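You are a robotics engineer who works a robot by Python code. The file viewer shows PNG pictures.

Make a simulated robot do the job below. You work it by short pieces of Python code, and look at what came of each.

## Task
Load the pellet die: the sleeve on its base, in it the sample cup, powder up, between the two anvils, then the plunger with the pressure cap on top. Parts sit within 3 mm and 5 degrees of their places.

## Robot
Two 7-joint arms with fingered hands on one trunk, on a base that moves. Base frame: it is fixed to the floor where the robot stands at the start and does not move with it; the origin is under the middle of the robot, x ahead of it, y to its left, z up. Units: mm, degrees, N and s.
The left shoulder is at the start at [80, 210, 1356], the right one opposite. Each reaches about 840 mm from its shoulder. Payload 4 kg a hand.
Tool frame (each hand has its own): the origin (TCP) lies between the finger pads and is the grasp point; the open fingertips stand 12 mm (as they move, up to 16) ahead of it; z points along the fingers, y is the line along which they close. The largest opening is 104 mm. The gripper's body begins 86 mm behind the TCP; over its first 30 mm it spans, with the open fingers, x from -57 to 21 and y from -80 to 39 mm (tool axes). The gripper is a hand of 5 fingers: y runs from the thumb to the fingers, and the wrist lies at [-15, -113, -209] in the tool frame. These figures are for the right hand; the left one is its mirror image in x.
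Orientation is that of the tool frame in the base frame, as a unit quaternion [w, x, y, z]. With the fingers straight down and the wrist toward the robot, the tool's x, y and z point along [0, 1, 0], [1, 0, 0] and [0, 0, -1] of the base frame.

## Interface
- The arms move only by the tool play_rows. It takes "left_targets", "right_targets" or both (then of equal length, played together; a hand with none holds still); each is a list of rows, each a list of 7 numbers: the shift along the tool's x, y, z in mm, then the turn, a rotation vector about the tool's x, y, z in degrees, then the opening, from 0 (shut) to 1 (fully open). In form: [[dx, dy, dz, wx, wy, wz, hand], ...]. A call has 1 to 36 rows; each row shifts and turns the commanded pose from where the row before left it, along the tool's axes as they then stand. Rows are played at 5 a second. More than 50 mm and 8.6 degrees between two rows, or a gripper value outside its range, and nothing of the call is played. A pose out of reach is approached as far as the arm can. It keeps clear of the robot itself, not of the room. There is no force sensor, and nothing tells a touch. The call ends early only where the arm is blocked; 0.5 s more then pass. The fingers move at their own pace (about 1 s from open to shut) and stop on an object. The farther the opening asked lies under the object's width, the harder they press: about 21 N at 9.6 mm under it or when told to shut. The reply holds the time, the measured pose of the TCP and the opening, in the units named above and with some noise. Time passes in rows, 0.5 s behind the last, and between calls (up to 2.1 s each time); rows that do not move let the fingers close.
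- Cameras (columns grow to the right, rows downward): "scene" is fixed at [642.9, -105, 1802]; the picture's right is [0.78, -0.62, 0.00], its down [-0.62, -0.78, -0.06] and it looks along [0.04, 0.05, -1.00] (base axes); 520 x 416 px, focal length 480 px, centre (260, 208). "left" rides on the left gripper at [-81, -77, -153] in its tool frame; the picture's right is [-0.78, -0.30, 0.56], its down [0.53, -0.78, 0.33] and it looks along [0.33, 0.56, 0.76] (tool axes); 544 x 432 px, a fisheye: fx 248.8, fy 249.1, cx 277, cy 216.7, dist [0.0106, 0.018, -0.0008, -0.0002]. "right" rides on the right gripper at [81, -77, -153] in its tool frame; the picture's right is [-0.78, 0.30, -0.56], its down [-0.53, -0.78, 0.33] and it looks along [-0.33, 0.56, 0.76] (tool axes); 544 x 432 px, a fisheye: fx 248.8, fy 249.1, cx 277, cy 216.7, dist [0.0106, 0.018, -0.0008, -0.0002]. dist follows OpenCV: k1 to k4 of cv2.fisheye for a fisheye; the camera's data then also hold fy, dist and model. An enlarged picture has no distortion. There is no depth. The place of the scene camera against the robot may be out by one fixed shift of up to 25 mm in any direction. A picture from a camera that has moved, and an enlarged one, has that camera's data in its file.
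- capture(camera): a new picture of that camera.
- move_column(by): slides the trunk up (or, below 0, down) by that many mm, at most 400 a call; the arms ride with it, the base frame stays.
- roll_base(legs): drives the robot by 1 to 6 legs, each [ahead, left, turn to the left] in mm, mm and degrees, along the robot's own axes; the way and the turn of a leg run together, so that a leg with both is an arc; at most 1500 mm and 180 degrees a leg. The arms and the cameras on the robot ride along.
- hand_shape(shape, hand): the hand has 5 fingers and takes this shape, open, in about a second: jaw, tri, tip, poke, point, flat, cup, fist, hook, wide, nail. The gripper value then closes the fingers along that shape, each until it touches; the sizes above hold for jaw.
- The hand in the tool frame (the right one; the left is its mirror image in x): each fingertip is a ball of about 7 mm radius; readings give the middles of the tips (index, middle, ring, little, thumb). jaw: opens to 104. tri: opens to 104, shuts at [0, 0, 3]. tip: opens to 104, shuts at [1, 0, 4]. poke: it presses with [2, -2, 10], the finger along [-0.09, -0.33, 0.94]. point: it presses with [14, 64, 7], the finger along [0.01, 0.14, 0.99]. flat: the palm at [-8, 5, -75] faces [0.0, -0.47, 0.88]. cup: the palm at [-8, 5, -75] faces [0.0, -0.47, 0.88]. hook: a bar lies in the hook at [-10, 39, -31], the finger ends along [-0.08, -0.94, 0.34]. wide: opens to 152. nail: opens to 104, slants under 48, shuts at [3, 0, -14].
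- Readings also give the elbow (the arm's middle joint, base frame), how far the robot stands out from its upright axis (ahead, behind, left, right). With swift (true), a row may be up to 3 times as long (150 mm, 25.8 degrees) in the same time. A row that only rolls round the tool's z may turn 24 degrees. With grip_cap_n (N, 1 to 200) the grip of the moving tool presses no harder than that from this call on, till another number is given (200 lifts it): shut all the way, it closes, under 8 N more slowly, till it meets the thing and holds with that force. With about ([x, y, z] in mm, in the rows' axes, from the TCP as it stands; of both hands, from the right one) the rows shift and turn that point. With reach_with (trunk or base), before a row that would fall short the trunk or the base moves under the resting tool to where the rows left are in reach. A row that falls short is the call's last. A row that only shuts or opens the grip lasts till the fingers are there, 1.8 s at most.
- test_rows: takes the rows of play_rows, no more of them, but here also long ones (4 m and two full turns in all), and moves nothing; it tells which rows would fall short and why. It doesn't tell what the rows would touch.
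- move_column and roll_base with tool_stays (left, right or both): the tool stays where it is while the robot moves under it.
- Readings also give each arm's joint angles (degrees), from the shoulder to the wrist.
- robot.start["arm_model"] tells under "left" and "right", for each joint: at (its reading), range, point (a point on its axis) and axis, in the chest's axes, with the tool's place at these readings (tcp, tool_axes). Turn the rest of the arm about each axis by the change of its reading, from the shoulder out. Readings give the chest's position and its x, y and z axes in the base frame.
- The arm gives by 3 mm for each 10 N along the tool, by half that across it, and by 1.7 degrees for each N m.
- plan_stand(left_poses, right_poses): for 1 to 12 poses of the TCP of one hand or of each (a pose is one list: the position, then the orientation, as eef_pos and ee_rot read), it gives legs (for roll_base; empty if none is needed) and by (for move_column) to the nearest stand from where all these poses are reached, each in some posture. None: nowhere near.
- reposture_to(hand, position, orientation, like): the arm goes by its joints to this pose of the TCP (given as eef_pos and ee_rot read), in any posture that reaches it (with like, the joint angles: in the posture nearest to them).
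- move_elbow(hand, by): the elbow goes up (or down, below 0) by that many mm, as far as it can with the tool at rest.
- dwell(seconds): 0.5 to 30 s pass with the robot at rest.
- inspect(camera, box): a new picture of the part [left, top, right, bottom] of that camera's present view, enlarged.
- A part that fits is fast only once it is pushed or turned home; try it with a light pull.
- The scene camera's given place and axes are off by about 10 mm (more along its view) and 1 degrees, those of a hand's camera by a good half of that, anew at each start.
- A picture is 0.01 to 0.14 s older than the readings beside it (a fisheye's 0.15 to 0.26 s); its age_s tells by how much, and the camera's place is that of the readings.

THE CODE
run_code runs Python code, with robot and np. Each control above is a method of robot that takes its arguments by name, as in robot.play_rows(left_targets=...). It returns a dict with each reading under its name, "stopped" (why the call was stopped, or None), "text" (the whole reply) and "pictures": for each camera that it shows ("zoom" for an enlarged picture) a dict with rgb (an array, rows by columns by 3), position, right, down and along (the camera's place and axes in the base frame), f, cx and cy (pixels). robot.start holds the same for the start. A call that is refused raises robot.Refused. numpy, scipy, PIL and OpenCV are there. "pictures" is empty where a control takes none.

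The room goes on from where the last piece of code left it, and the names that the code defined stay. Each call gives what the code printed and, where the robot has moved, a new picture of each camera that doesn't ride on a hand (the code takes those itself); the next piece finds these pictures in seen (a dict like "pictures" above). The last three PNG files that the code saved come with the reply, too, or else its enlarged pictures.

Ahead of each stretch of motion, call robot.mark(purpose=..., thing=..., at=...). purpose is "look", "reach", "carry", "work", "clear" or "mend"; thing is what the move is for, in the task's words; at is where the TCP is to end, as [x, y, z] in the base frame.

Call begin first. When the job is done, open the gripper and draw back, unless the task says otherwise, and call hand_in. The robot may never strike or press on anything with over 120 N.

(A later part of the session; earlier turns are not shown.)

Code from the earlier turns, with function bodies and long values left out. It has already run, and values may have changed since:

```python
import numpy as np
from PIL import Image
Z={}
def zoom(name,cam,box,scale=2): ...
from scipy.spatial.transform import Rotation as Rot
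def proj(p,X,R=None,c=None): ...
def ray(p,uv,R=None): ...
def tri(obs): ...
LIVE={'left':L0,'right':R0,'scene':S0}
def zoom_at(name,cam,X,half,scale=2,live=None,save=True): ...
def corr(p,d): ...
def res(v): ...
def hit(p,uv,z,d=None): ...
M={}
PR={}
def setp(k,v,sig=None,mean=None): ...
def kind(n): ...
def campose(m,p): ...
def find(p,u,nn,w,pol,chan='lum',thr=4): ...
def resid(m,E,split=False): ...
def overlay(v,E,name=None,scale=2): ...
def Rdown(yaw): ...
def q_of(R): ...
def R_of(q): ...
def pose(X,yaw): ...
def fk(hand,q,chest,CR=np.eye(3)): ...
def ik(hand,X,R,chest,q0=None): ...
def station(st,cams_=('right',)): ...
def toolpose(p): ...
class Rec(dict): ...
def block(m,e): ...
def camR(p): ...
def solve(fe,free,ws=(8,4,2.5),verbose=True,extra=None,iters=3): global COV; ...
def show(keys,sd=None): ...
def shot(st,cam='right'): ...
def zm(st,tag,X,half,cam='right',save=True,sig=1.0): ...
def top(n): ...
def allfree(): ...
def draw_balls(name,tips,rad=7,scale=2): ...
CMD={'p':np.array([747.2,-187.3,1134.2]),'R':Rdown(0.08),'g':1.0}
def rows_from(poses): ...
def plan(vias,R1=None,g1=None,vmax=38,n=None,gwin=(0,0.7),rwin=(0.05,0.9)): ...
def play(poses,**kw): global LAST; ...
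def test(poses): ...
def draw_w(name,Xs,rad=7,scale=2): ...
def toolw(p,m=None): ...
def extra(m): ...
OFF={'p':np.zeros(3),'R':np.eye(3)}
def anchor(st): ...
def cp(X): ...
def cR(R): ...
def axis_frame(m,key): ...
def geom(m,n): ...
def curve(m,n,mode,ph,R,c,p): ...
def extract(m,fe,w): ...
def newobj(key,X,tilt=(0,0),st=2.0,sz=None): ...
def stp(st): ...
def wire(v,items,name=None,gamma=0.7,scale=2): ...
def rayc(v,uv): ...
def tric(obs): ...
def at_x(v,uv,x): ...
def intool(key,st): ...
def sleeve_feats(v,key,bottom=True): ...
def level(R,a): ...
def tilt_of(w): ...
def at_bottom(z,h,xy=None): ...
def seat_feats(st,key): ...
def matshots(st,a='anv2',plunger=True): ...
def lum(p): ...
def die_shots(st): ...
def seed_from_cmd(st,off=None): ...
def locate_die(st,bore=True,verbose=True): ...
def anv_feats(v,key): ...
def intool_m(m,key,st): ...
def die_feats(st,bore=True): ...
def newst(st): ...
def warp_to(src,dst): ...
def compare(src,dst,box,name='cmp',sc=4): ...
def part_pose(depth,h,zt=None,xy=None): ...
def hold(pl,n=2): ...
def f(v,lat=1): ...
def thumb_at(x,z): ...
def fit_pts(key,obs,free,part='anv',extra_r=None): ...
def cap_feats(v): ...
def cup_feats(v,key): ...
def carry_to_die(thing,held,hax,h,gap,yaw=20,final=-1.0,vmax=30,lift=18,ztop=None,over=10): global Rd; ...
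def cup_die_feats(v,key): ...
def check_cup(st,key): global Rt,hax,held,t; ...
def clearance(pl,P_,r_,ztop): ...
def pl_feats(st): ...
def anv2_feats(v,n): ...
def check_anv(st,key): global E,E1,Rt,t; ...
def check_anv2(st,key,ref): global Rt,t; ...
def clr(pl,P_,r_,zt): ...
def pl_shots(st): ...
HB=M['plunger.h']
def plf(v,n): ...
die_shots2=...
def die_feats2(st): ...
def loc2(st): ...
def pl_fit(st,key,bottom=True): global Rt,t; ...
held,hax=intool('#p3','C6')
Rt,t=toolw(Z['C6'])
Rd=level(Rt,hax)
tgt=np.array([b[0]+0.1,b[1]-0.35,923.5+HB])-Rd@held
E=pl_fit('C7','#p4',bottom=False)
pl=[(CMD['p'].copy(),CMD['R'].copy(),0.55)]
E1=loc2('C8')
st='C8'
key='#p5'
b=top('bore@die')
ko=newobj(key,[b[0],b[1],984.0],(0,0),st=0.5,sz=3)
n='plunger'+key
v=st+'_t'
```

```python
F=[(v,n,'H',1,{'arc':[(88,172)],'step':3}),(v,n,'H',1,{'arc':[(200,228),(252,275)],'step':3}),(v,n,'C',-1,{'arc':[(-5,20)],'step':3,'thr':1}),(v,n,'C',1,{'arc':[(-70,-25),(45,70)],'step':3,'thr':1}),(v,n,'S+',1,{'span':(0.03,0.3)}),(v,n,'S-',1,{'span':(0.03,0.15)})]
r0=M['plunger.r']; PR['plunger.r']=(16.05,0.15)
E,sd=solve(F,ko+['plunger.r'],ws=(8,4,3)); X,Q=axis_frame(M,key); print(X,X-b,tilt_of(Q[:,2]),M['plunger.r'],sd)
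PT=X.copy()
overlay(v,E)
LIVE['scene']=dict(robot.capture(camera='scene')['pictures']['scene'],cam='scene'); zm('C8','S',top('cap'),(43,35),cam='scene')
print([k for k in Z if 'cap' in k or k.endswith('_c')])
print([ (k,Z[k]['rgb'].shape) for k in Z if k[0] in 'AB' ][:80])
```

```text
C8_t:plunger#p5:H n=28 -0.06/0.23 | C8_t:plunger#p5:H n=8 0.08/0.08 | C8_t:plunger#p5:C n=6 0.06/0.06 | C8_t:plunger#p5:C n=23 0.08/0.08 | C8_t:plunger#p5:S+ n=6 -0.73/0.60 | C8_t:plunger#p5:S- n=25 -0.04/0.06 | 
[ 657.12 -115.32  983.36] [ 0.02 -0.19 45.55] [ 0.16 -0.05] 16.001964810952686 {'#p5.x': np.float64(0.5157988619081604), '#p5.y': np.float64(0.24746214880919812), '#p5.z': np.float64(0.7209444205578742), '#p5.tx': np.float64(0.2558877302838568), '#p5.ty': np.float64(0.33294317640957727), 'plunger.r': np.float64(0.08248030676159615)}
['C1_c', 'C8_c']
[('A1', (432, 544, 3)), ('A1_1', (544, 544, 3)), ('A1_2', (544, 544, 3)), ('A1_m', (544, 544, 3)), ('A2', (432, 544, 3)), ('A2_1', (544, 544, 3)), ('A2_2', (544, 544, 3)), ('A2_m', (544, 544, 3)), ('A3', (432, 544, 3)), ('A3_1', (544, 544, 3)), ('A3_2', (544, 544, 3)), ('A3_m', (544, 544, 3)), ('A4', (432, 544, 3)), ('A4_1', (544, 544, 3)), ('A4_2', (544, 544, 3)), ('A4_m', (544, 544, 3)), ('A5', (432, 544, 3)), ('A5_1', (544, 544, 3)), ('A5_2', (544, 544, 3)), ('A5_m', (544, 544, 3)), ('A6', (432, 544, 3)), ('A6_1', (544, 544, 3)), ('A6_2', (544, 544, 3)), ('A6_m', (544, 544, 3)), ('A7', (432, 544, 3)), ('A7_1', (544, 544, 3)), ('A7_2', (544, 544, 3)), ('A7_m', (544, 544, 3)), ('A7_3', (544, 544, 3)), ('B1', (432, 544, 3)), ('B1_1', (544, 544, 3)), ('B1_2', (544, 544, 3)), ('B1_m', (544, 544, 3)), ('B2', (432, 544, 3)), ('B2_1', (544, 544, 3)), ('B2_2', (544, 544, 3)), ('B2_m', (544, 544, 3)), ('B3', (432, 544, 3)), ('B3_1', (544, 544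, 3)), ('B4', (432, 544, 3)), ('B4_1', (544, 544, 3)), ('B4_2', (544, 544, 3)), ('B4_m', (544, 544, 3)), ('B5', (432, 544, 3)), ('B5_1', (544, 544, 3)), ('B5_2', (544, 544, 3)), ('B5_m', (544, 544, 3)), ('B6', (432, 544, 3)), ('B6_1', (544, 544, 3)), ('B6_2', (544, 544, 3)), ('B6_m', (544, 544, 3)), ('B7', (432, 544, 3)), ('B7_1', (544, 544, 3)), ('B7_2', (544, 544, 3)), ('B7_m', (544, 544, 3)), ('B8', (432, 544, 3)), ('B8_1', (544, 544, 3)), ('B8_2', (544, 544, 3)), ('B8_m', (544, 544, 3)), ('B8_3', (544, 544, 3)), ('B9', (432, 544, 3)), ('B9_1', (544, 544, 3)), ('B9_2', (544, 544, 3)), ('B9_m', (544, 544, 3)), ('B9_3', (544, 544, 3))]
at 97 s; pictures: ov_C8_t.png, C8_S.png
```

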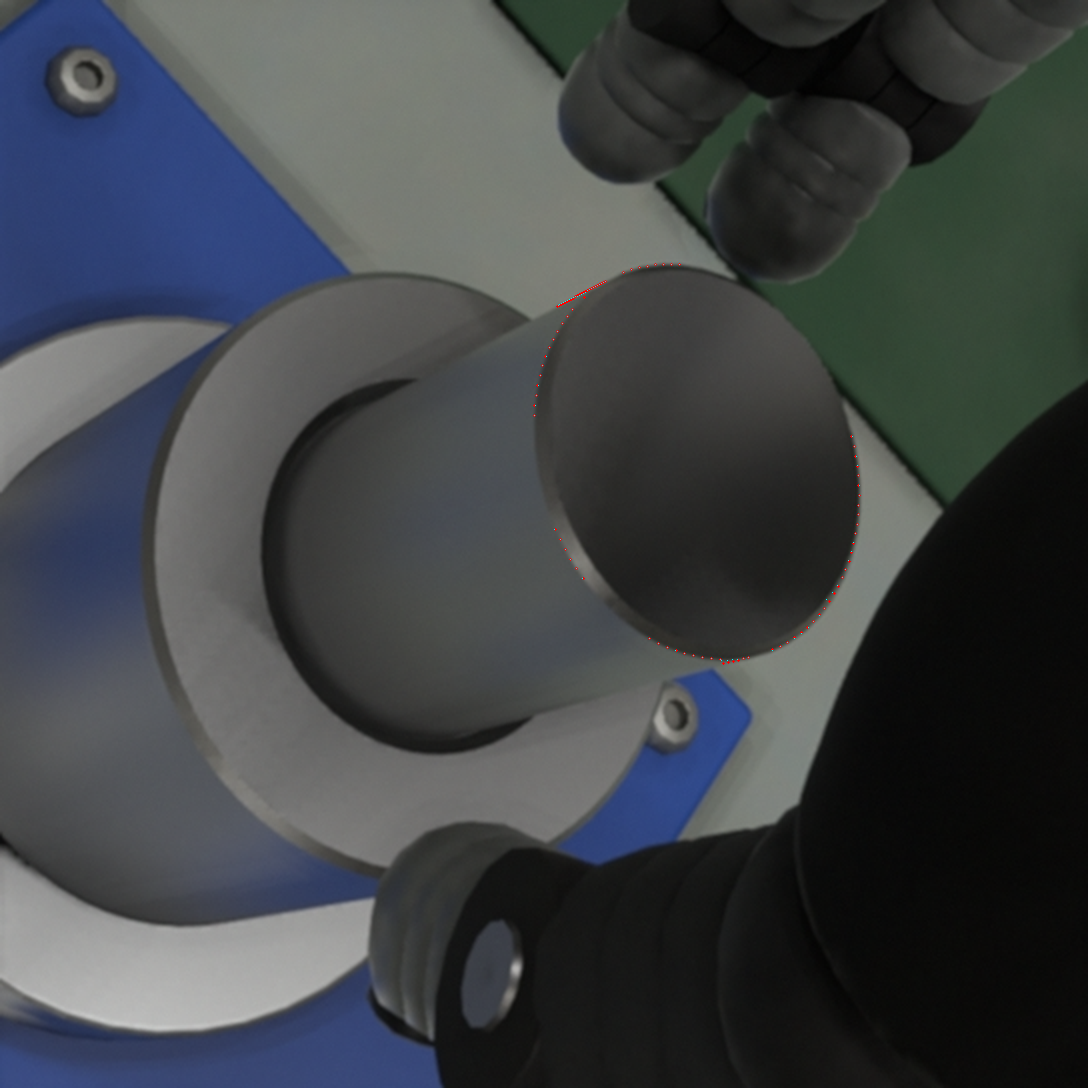

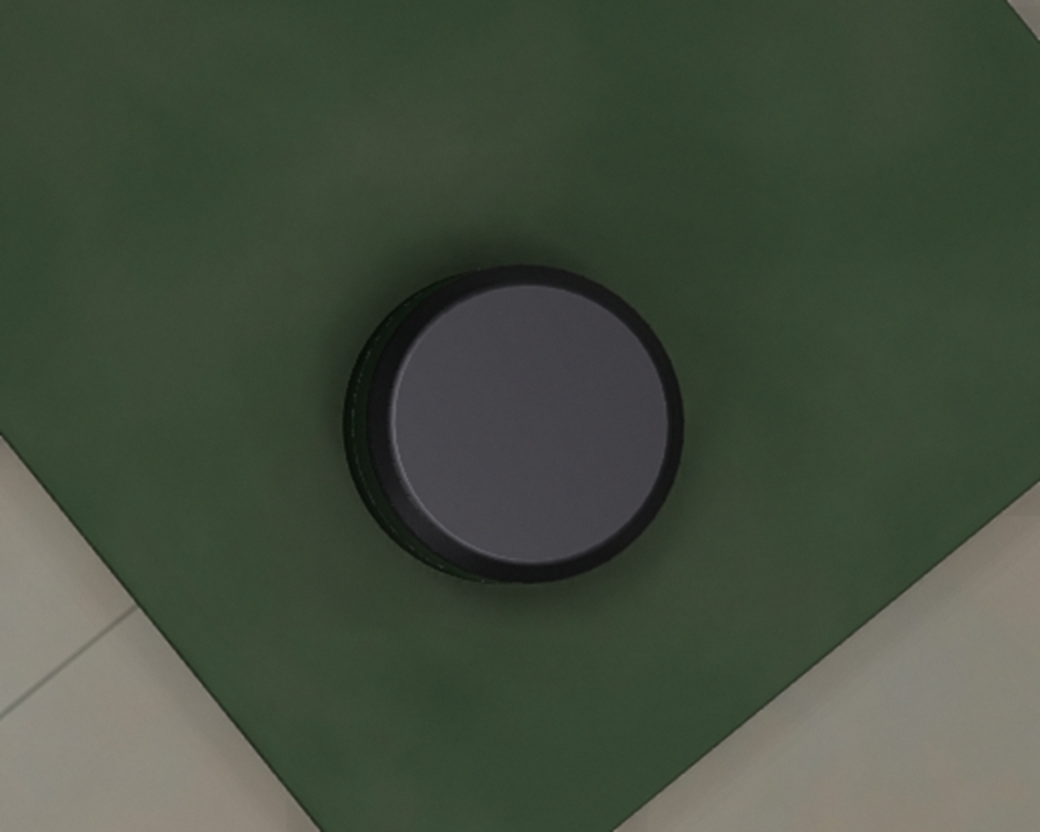

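```python
Cc=top('cap'); Rg=Rdown(20)
OFF_die=OFF['p'].copy()
OFF['p']=np.array([-1.8,1.8,0.3]); OFF['R']=Rot.from_rotvec(np.radians([-0.2,0.0,-0.1])).as_matrix()
heldC=np.array([0,0.5,-6.0])
tgt=Cc-Rg@heldC; e0=cp(tgt); s0=CMD['p'].copy(); d=e0-s0; print(tgt)
pl=plan([s0+[0,0,20],s0+[3,-2,34],s0+d*[.17,.17,0]+[0,0,41],s0+d*[.42,.42,0]+[0,0,28],s0+d*[.8,.8,0]+[0,0,-22],s0+d*[.97,.97,0]+[0,0,d[2]+42],e0+[0,0,24],e0],cR(Rg),g1=0.70,vmax=36,gwin=(0.15,0.5))
pl=hold(pl,2)
print(np.array([p_[0] for p_ in pl]).round(0).tolist())
print(clr(pl,PT,16.0,PT[2])); print(clr(pl,Cc,24.9,Cc[2]))
test(pl)
```

```text
[ 835.11 -222.17  877.9 ]
[[659.0, -117.0, 975.0], [659.0, -117.0, 989.0], [667.0, -122.0, 1007.0], [690.0, -135.0, 1011.0], [717.0, -151.0, 1005.0], [744.0, -168.0, 993.0], [770.0, -183.0, 975.0], [793.0, -198.0, 955.0], [816.0, -211.0, 937.0], [832.0, -221.0, 918.0], [837.0, -224.0, 897.0], [837.0, -224.0, 883.0], [837.0, -224.0, 878.0], [837.0, -224.0, 878.0], [837.0, -224.0, 878.0]]
[12, 12, 18, 21, 31, 55, 78, 103, 128, 147, 152, 152, 152, 152, 152]
[169, 177, 179, 161, 137, 110, 83, 59, 40, 25, 12, 10, 10, 10, 10]
every row is in reach
right fingertips at the last pose, as now bent (base frame): [[866.0, -203.0, 874.0], [871.0, -220.0, 874.0], [837.0, -250.0, 934.0], [839.0, -261.0, 940.0], [800.0, -236.0, 875.0]]
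at 97 s; pictures: scene
```

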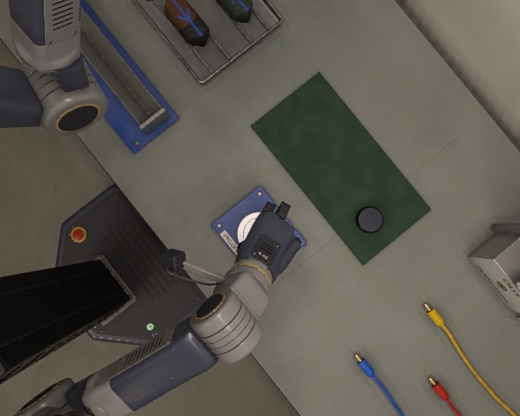

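```python
robot.mark(purpose='reach',thing='pressure cap',at=[float(v_) for v_ in tgt])
r=play(pl)
def cap_shots(st,X):
    p=shot(st); Image.fromarray(p['rgb']).resize((1088,864),Image.LANCZOS).save('R.png')
    zm(st,'1',np.array(X)+[0,0,-8],48,sig=1.3,save=False); zm(st,'m',[800,-200,861],(120,120),save=False); seed_from_cmd(st)
cap_shots('D1',Cc)
wire('D1_1',[('cap','T C B')],gamma=0.5)
```

```text
t=100.4 rows=15 stopped=None pos=[834.5, -224.7, 877.6] err=[-2.41 -0.73 -0.  ] roterr=[-0.11 -0.07  0.01] open=73.0
  tips [8.5, 42.7, 4.6] [-8.8, 42.7, 4.6] [-0.4, -44.1, 2.3] q [21.0, 16.6, -5.1, 74.8, 25.3, -61.9, -41.9] chest [303.6, 38.9, 1355.8]
at 100 s; pictures: scene, R.png, w_D1_1.png
```

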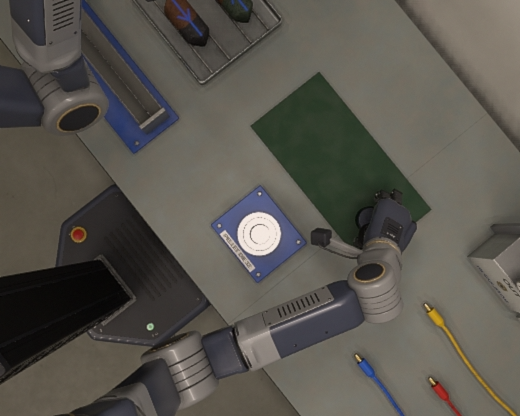

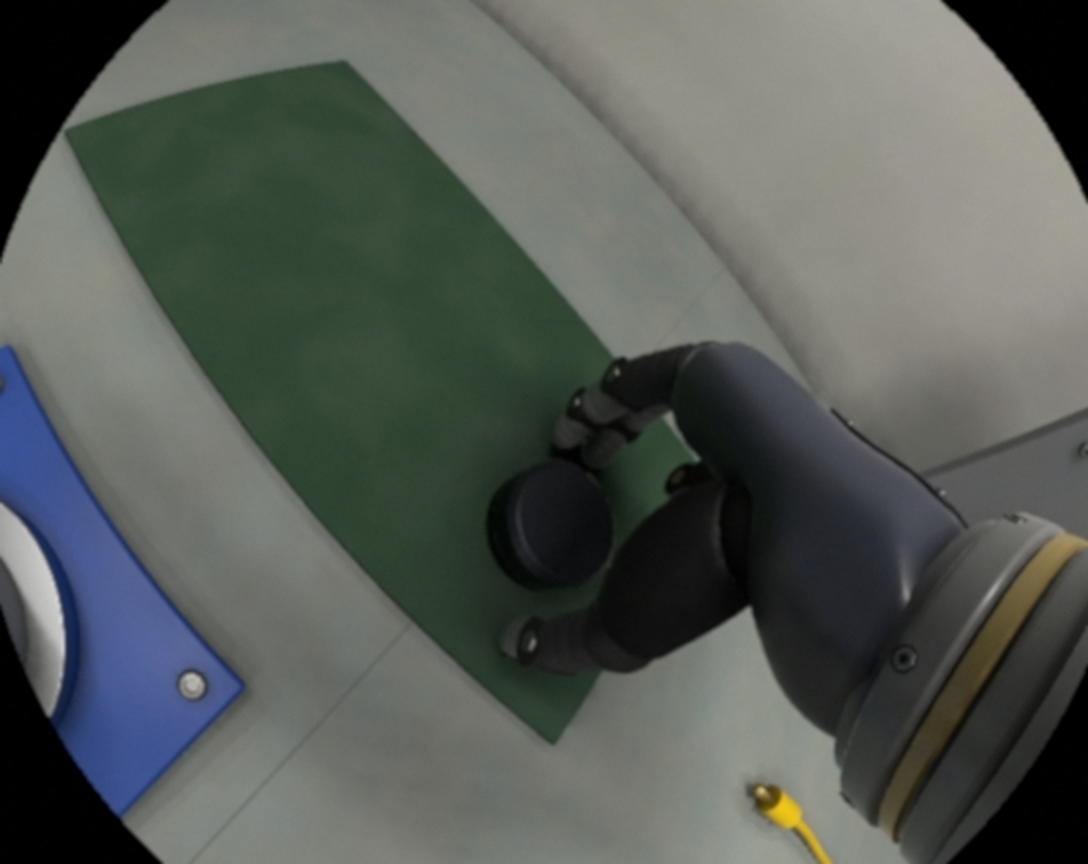

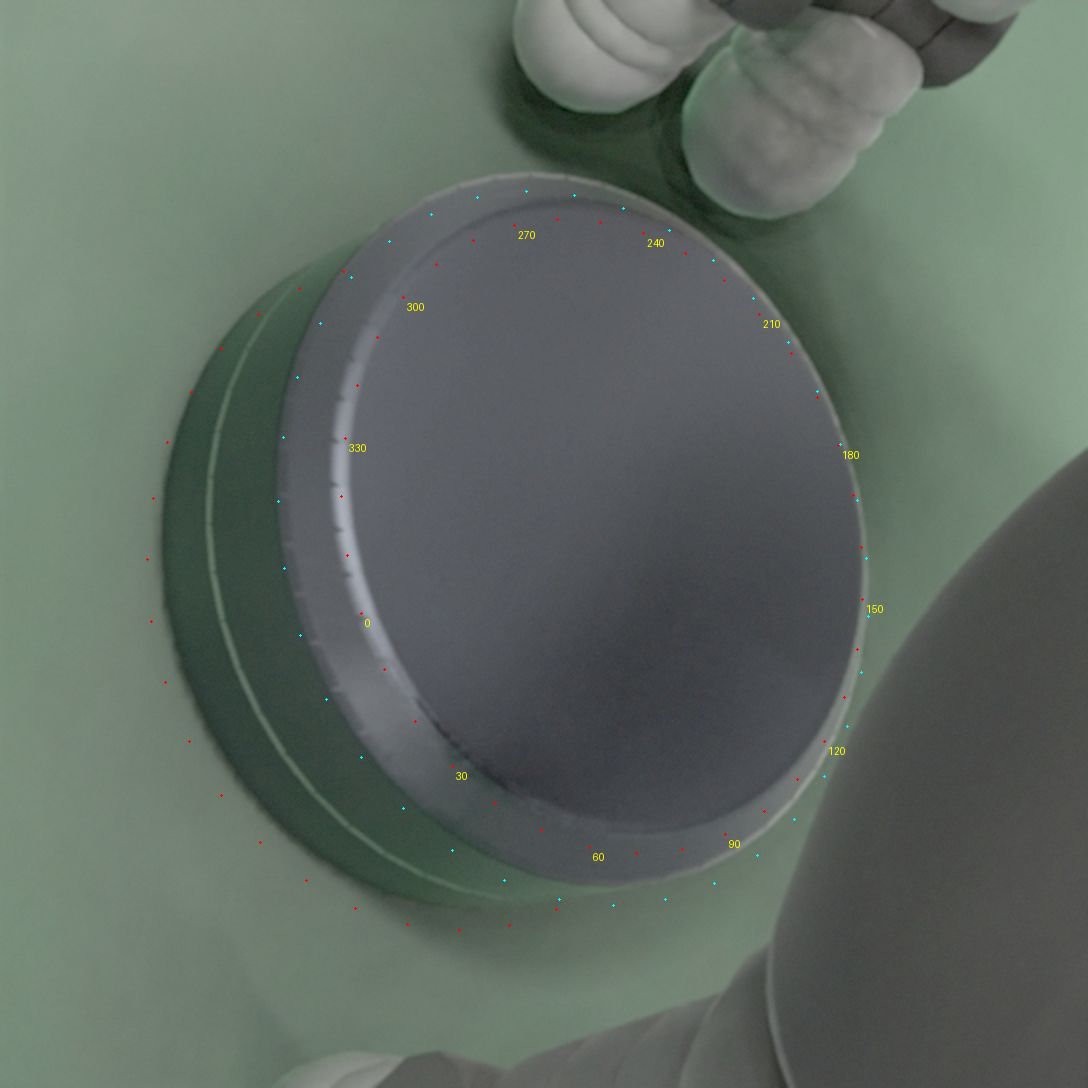

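```python
st='D1'; v='D1_1'
zm(st,'n',[860,0,861],(100,70),save=False)
F=cap_feats(v)+[(st+'_m','mat','DC',0,{'n':50}),(st+'_n','mat','DC',0,{'n':50})]
E,sd=solve(F,stp(st),ws=(16,8,4,3)); anchor(st)
Rt,t=toolw(Z[st]); print('cap top in tool',Rt.T@(top('cap')-t),sd)
F2=F+[(v,'cap','B',1,{'arc':[(-70,40)],'step':3})]
E,sd=solve(F2,stp(st),ws=(8,4,3)); Rt,t=toolw(Z[st]); print('cap top in tool',Rt.T@(top('cap')-t))
overlay(v,E)
LIVE['scene']=dict(robot.capture(camera='scene')['pictures']['scene'],cam='scene'); zm('D1','S',top('bore@die'),(43,35),cam='scene')
print(PR.get('cap.r'),PR.get('cap.h'))
```

```text
D1_1:cap:C n=32 -0.03/0.40 | D1_1:cap:C n=54 -0.11/0.40 | D1_n:mat:DC n=50 0.00/0.03 | 
tool [ 834.51 -223.28  877.62] offset [-2.41  0.69  0.02] rot [-0.23 -0.12 -0.1 ]
cap top in tool [ 0.83  1.46 -6.28] {'D1.0': np.float64(0.0971595900190679), 'D1.1': np.float64(0.05544086189827598), 'D1.2': np.float64(0.15087200088887354), 'D1.3': np.float64(0.03852503877333101), 'D1.4': np.float64(0.0964732135671727), 'D1.5': np.float64(0.12369201733210326)}
D1_1:cap:C n=32 -0.03/0.40 | D1_1:cap:C n=54 -0.11/0.40 | D1_n:mat:DC n=50 0.00/0.04 | 
cap top in tool [ 0.83  1.46 -6.28]
None (22.3, 1)
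at 100 s; pictures: ov_D1_1.png, D1_S.png
```

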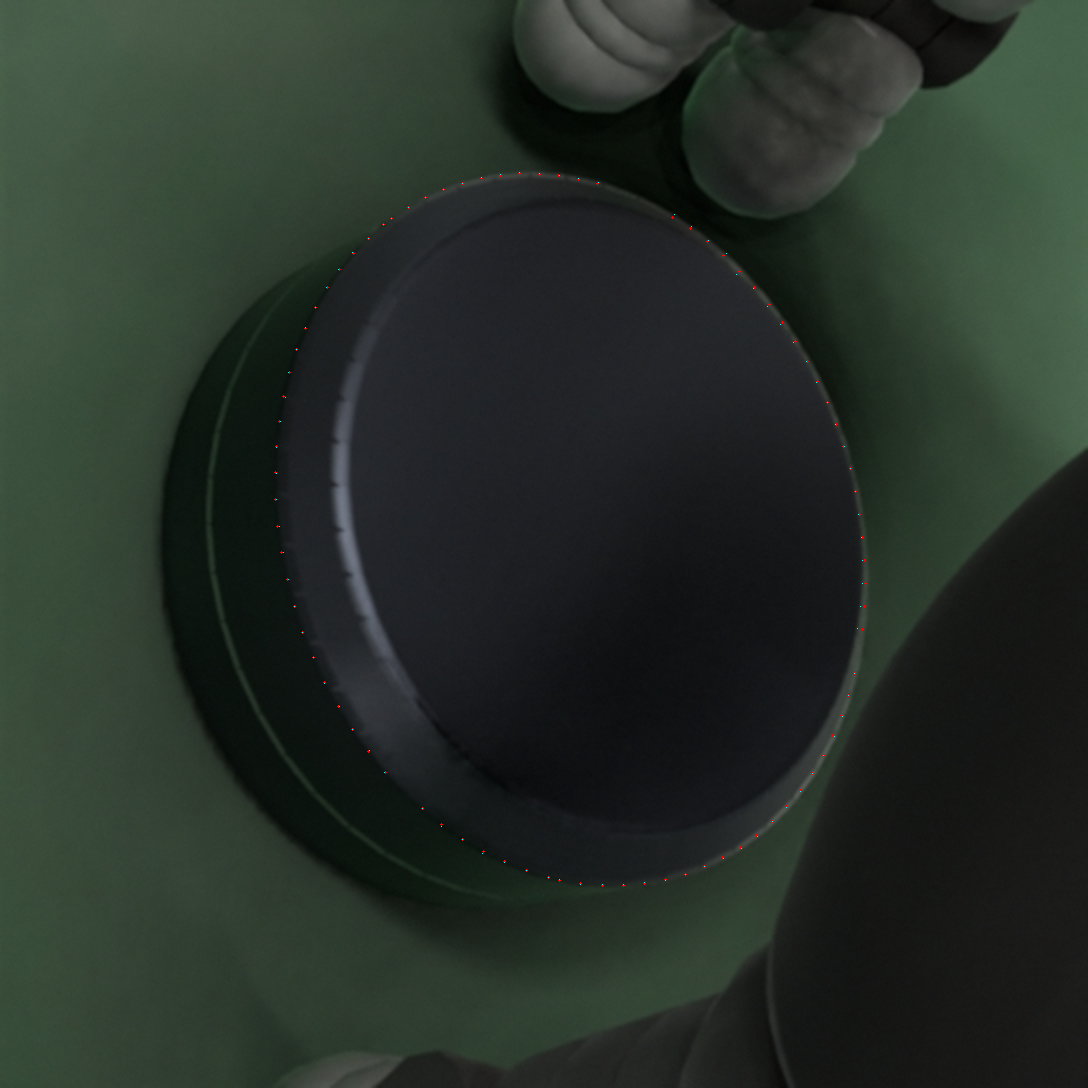

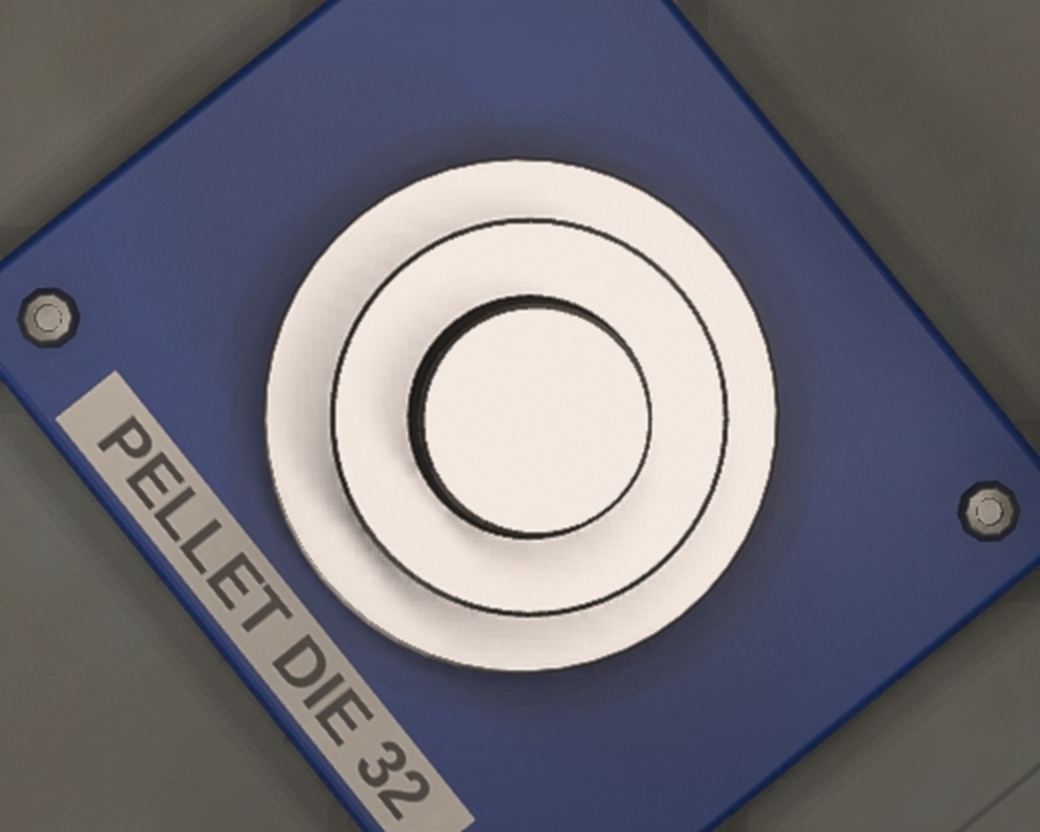

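```python
sh=Rt@np.array([0.8,1.2,0.0]); e=CMD['p']+sh
pl=[(CMD['p']+sh*0.6,CMD['R'].copy(),0.62),(e,CMD['R'].copy(),0.55),(e,CMD['R'].copy(),0.0)]
r=play(hold(pl,3),grip_cap_n=15)
cap_shots('D2',Cc); st='D2'; v='D2_1'; zm(st,'n',[860,0,861],(100,70),save=False)
E,sd=solve([(st+'_n','mat','DC',0,{'n':50})],stp(st),ws=(8,4,3))
wire('D2_1',[('cap','T C B')],gamma=0.5)
```

```text
t=103.1 rows=6 stopped=None pos=[834.4, -222.7, 877.2] err=[-3.37  0.11 -0.4 ] roterr=[-0.11 -0.07  0.01] open=42.0
  tips [9.8, 27.7, 4.2] [-7.7, 28.4, 3.5] [-0.8, -31.6, 3.0] q [20.7, 16.7, -5.2, 74.6, 25.2, -61.7, -41.6] chest [304.8, 39.3, 1355.6]
D2_n:mat:DC n=50 0.01/0.08 |
at 103 s; pictures: scene, R.png, w_D2_1.png
```

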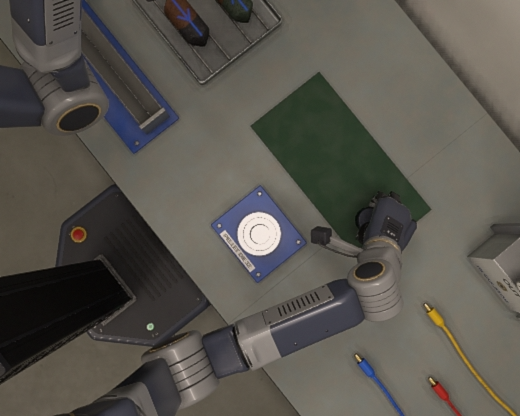

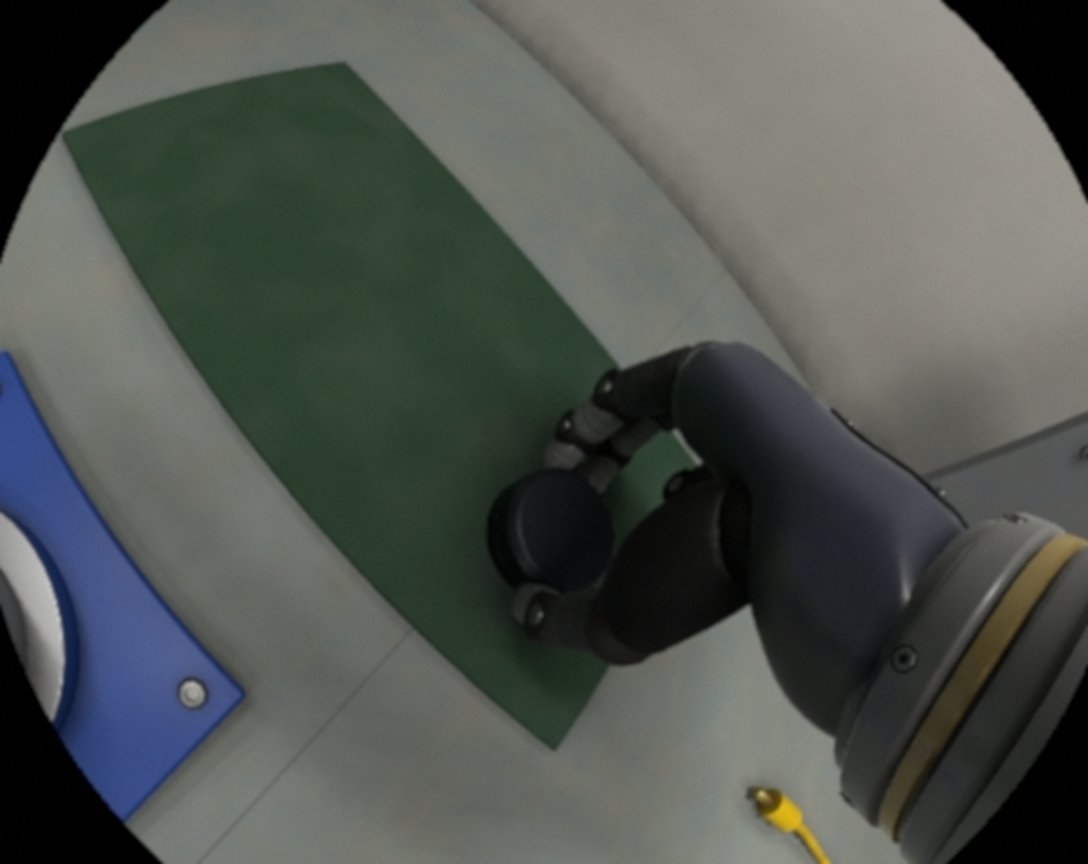

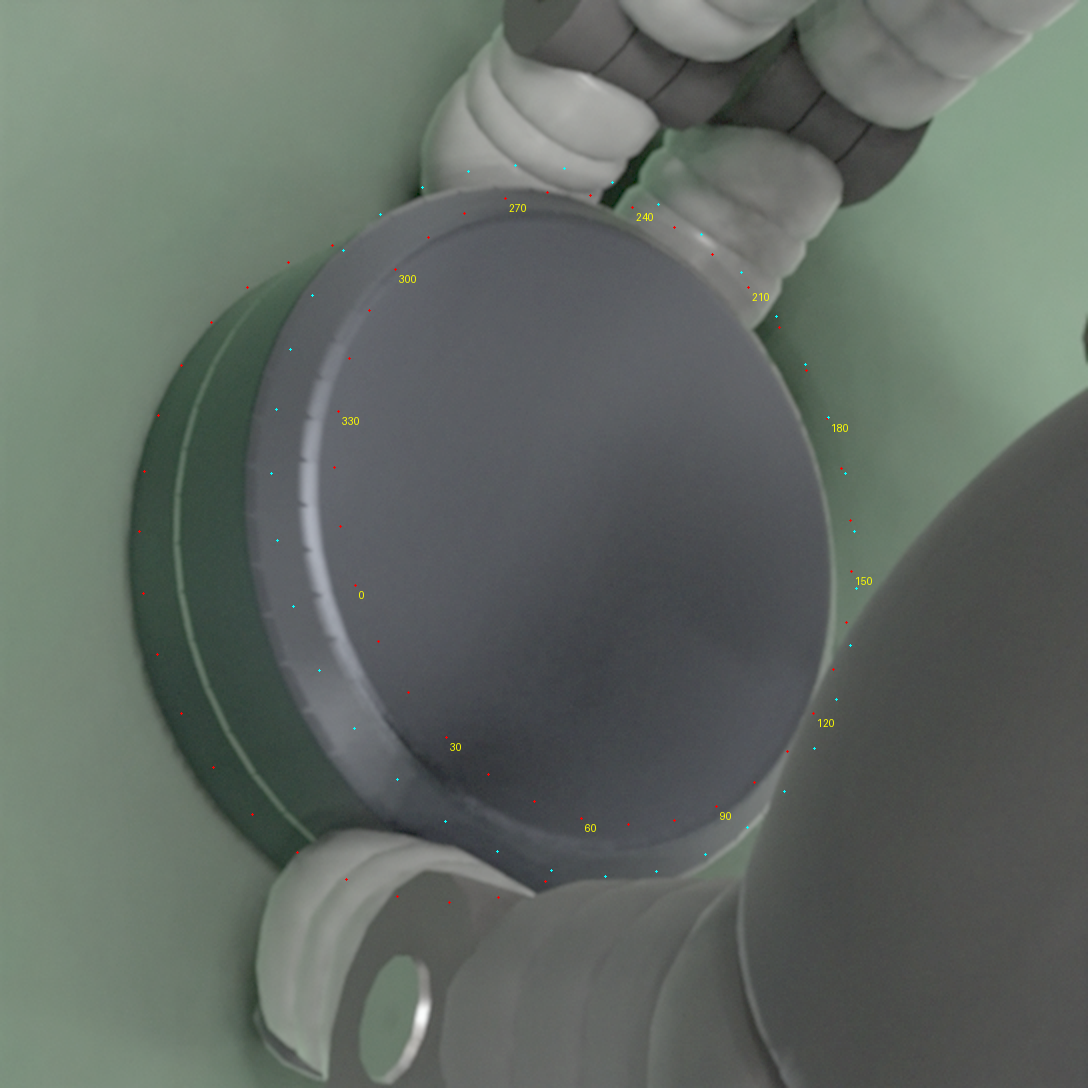

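```python
newst(st); seed_from_cmd(st)
def capf(v,n): return [(v,n,'C',1,{'arc':[(-75,22)],'chan':'grn','thr':2,'step':3}),(v,n,'C',1,{'arc':[(125,205)],'chan':'grn','thr':2,'step':3}),(v,n,'C',1,{'arc':[(212,280)],'step':3,'thr':1.5})]
F=capf(v,'cap')[:2]+[(st+'_n','mat','DC',0,{'n':50})]
E,sd=solve(F,stp(st),ws=(18,8,4,3)); anchor(st); Rt,t=toolw(Z[st])
held=Rt.T@(top('cap')-t); hax=Rt.T@np.array([0,0,1.]); print('cap in tool',held,np.degrees(hax[:2]))
wire('D2_1',[('cap','T C B')],gamma=0.5); compare('D1_1','D2_1',(40,60,460,480),sc=2)
```

```text
D2_1:cap:C n=33 0.05/0.36 | D2_1:cap:C n=21 -0.28/0.57 | D2_n:mat:DC n=50 -0.00/0.06 | 
tool [ 836.21 -221.38  877.87] offset [-1.56  1.42  0.27] rot [-0.35 -0.13 -0.08]
cap in tool [-0.38 -0.79 -6.03] [-0.18  0.07]
at 103 s; pictures: w_D2_1.png, cmp.png
```

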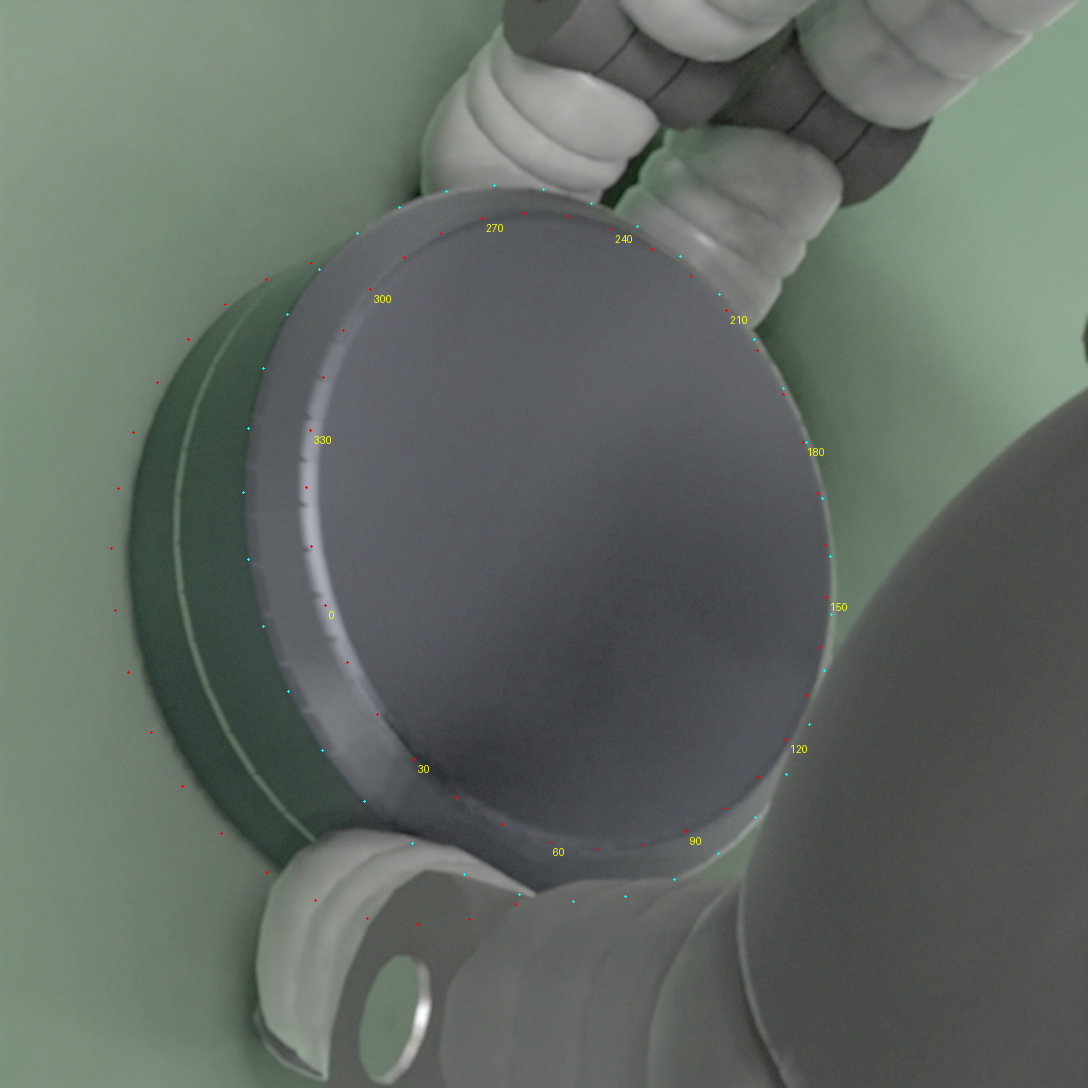

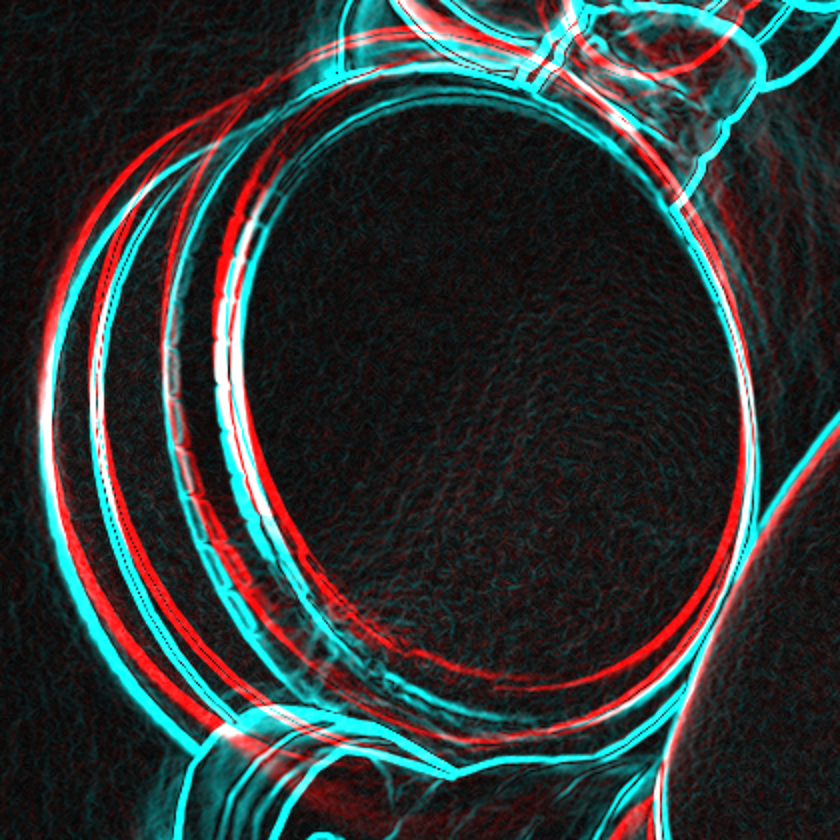

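```python
print({k:round(float(v_),2) for k,v_ in M.items() if k[0] in 'ABCD' and k[1]=='.'})
for k,p in Z.items():
    try:
        R_,c=campose(M,p); uv=proj(p,top('cap'),R_,c)[0]; H,W=p['rgb'].shape[:2]; dist=np.linalg.norm(top('cap')-c)
        if 40<uv[0]<W-40 and 40<uv[1]<H-40 and p['f']/dist>1.5: print(k,p['cam'],uv.round(0),round(p['f']/dist,1),c.round(0))
    except Exception as e: pass
```

```text
{'A.x': 943.75, 'A.y': -282.14, 'B.x': 782.73, 'B.y': -283.7, 'C.x': 777.65, 'C.y': 56.66, 'D.x': 940.67, 'D.y': 58.29}
L1 left [352. 282.] 1.7 [ 418.   82. 1347.]
R1 right [314. 396.] 3.1 [ 368. -144. 1288.]
S_cup scene [221. 343.] 3.1 [ 647. -103. 1768.]
a_1 right [337. 426.] 3.9 [ 670. -103. 1288.]
c_3 right [258. 235.] 4.5 [ 747.  -43. 1058.]
m_3 right [273. 245.] 4.7 [ 792. -111. 1064.]
y right [210. 289.] 1.6 [ 784. -218. 1031.]
y_3 right [318. 238.] 6.3 [ 784. -218. 1031.]
z right [209. 288.] 1.6 [ 785. -219. 1029.]
z_3 right [311. 241.] 6.5 [ 785. -219. 1029.]
C1_c right [289. 249.] 3.9 [ 555.  -63. 1105.]
C8_c right [297. 248.] 4.4 [ 554.  -66. 1126.]
C8_S scene [265. 212.] 3.1 [ 647. -103. 1768.]
D1_1 right [308. 253.] 7.1 [ 733. -172. 1031.]
D1_m right [428. 192.] 2.1 [ 733. -172. 1031.]
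D2_1 right [291. 259.] 7.1 [ 735. -169. 1032.]
D2_m right [424. 193.] 2.1 [ 735. -169. 1032.]
at 103 s; pictures: none, as the robot has not moved
```

```python
Mbak=dict(M)
# radii in the scene views
for v_,n_,fe,fr in [('C8_S','cap',[('C8_S','cap','C',1,{'arc':[(70,290)],'chan':'grn','thr':1.5,'step':3}),('C8_S','cap','C',1,{'arc':[(70,290)],'thr':1.0,'step':3})],['cap.x','cap.y','cap.r']),
                    ('D1_S','disc',[('D1_S','disc','C',-1,{'arc':[(0,360)],'step':3})],['boss.x','boss.y','disc.r']),
                    ('D1_S','disc',[('D1_S','disc','T',-1,{'arc':[(0,360)],'step':3})],['boss.x','boss.y','disc.r']),
                    ('D1_S','sleeve',[('D1_S','sleeve@die','T',-1,{'arc':[(0,360)],'step':3}),('D1_S','sleeve@die','C',1,{'arc':[(0,360)],'step':3})],['sleeve@die.x','sleeve@die.y','sleeve.r','sleeve.c'])]:
    for f_ in ([fe] if n_!='cap' else [[fe[0]],[fe[1]]]):
        PRb=dict(PR); [PR.pop(k,None) for k in fr]
        E,sd=solve(f_,fr,ws=(5,3,2.5)); print(n_,{k:round(M[k],2) for k in fr}); M.update(Mbak); PR.update(PRb)
wire('C8_S',[('cap','T C')],gamma=0.5)
```

```text
C8_S:cap:C n=74 0.00/0.11 | 
cap {'cap.x': np.float64(835.64), 'cap.y': np.float64(-221.94), 'cap.r': np.float64(24.93)}
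C8_S:cap:C n=72 0.04/0.09 | 
cap {'cap.x': np.float64(835.52), 'cap.y': np.float64(-221.92), 'cap.r': np.float64(24.86)}
D1_S:disc:C n=120 0.00/0.10 | 
disc {'boss.x': np.float64(656.95), 'boss.y': np.float64(-114.93), 'disc.r': np.float64(39.51)}
D1_S:disc:T n=120 0.00/0.10 | 
disc {'boss.x': np.float64(656.94), 'boss.y': np.float64(-114.92), 'disc.r': np.float64(40.13)}
D1_S:sleeve@die:T n=120 0.00/0.05 | D1_S:sleeve@die:C n=120 0.00/0.05 | 
sleeve {'sleeve@die.x': np.float64(657.09), 'sleeve@die.y': np.float64(-115.13), 'sleeve.r': np.float64(29.0), 'sleeve.c': np.float64(0.89)}
at 103 s; pictures: w_C8_S.png
```

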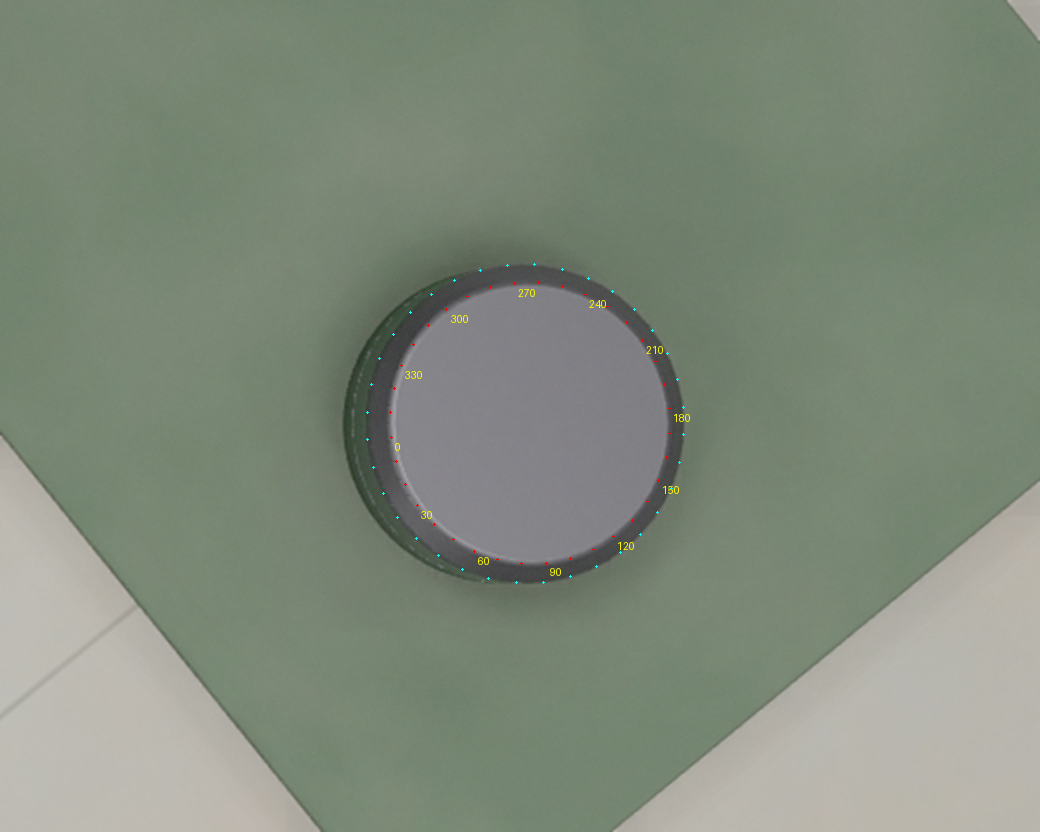

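```python
M['cap.r']=25.0; HB=22.0
robot.mark(purpose='carry',thing='pressure cap',at=[float(PT[0]),float(PT[1]),float(PT[2]+8)])
pl=hold(plan([CMD['p']+[0,0,16]],n=3),2); r=play(pl)
cap_shots('D3',Cc+[0,0,16]); st='D3'
Rt,t=toolw(Z[st]); ko=newobj('#k1',Rt@held+t,tilt_of(Rt@hax),st=2.0,sz=2.0)
wire('D3_1',[('cap#k1','T C B')],gamma=0.5); compare('D2_1','D3_1',(40,60,460,480),sc=2)
```

```text
t=104.3 rows=5 stopped=None pos=[834.7, -221.9, 894.7] err=[-3.07  0.91  1.1 ] roterr=[-0.04  0.03 -0.15] open=41.7
  tips [9.8, 27.7, 4.2] [-7.7, 28.4, 3.5] [-0.8, -31.6, 3.0] q [20.6, 17.1, -5.2, 77.2, 24.5, -64.5, -40.0] chest [304.9, 39.1, 1355.6]
at 104 s; pictures: scene, R.png, w_D3_1.png, cmp.png
```

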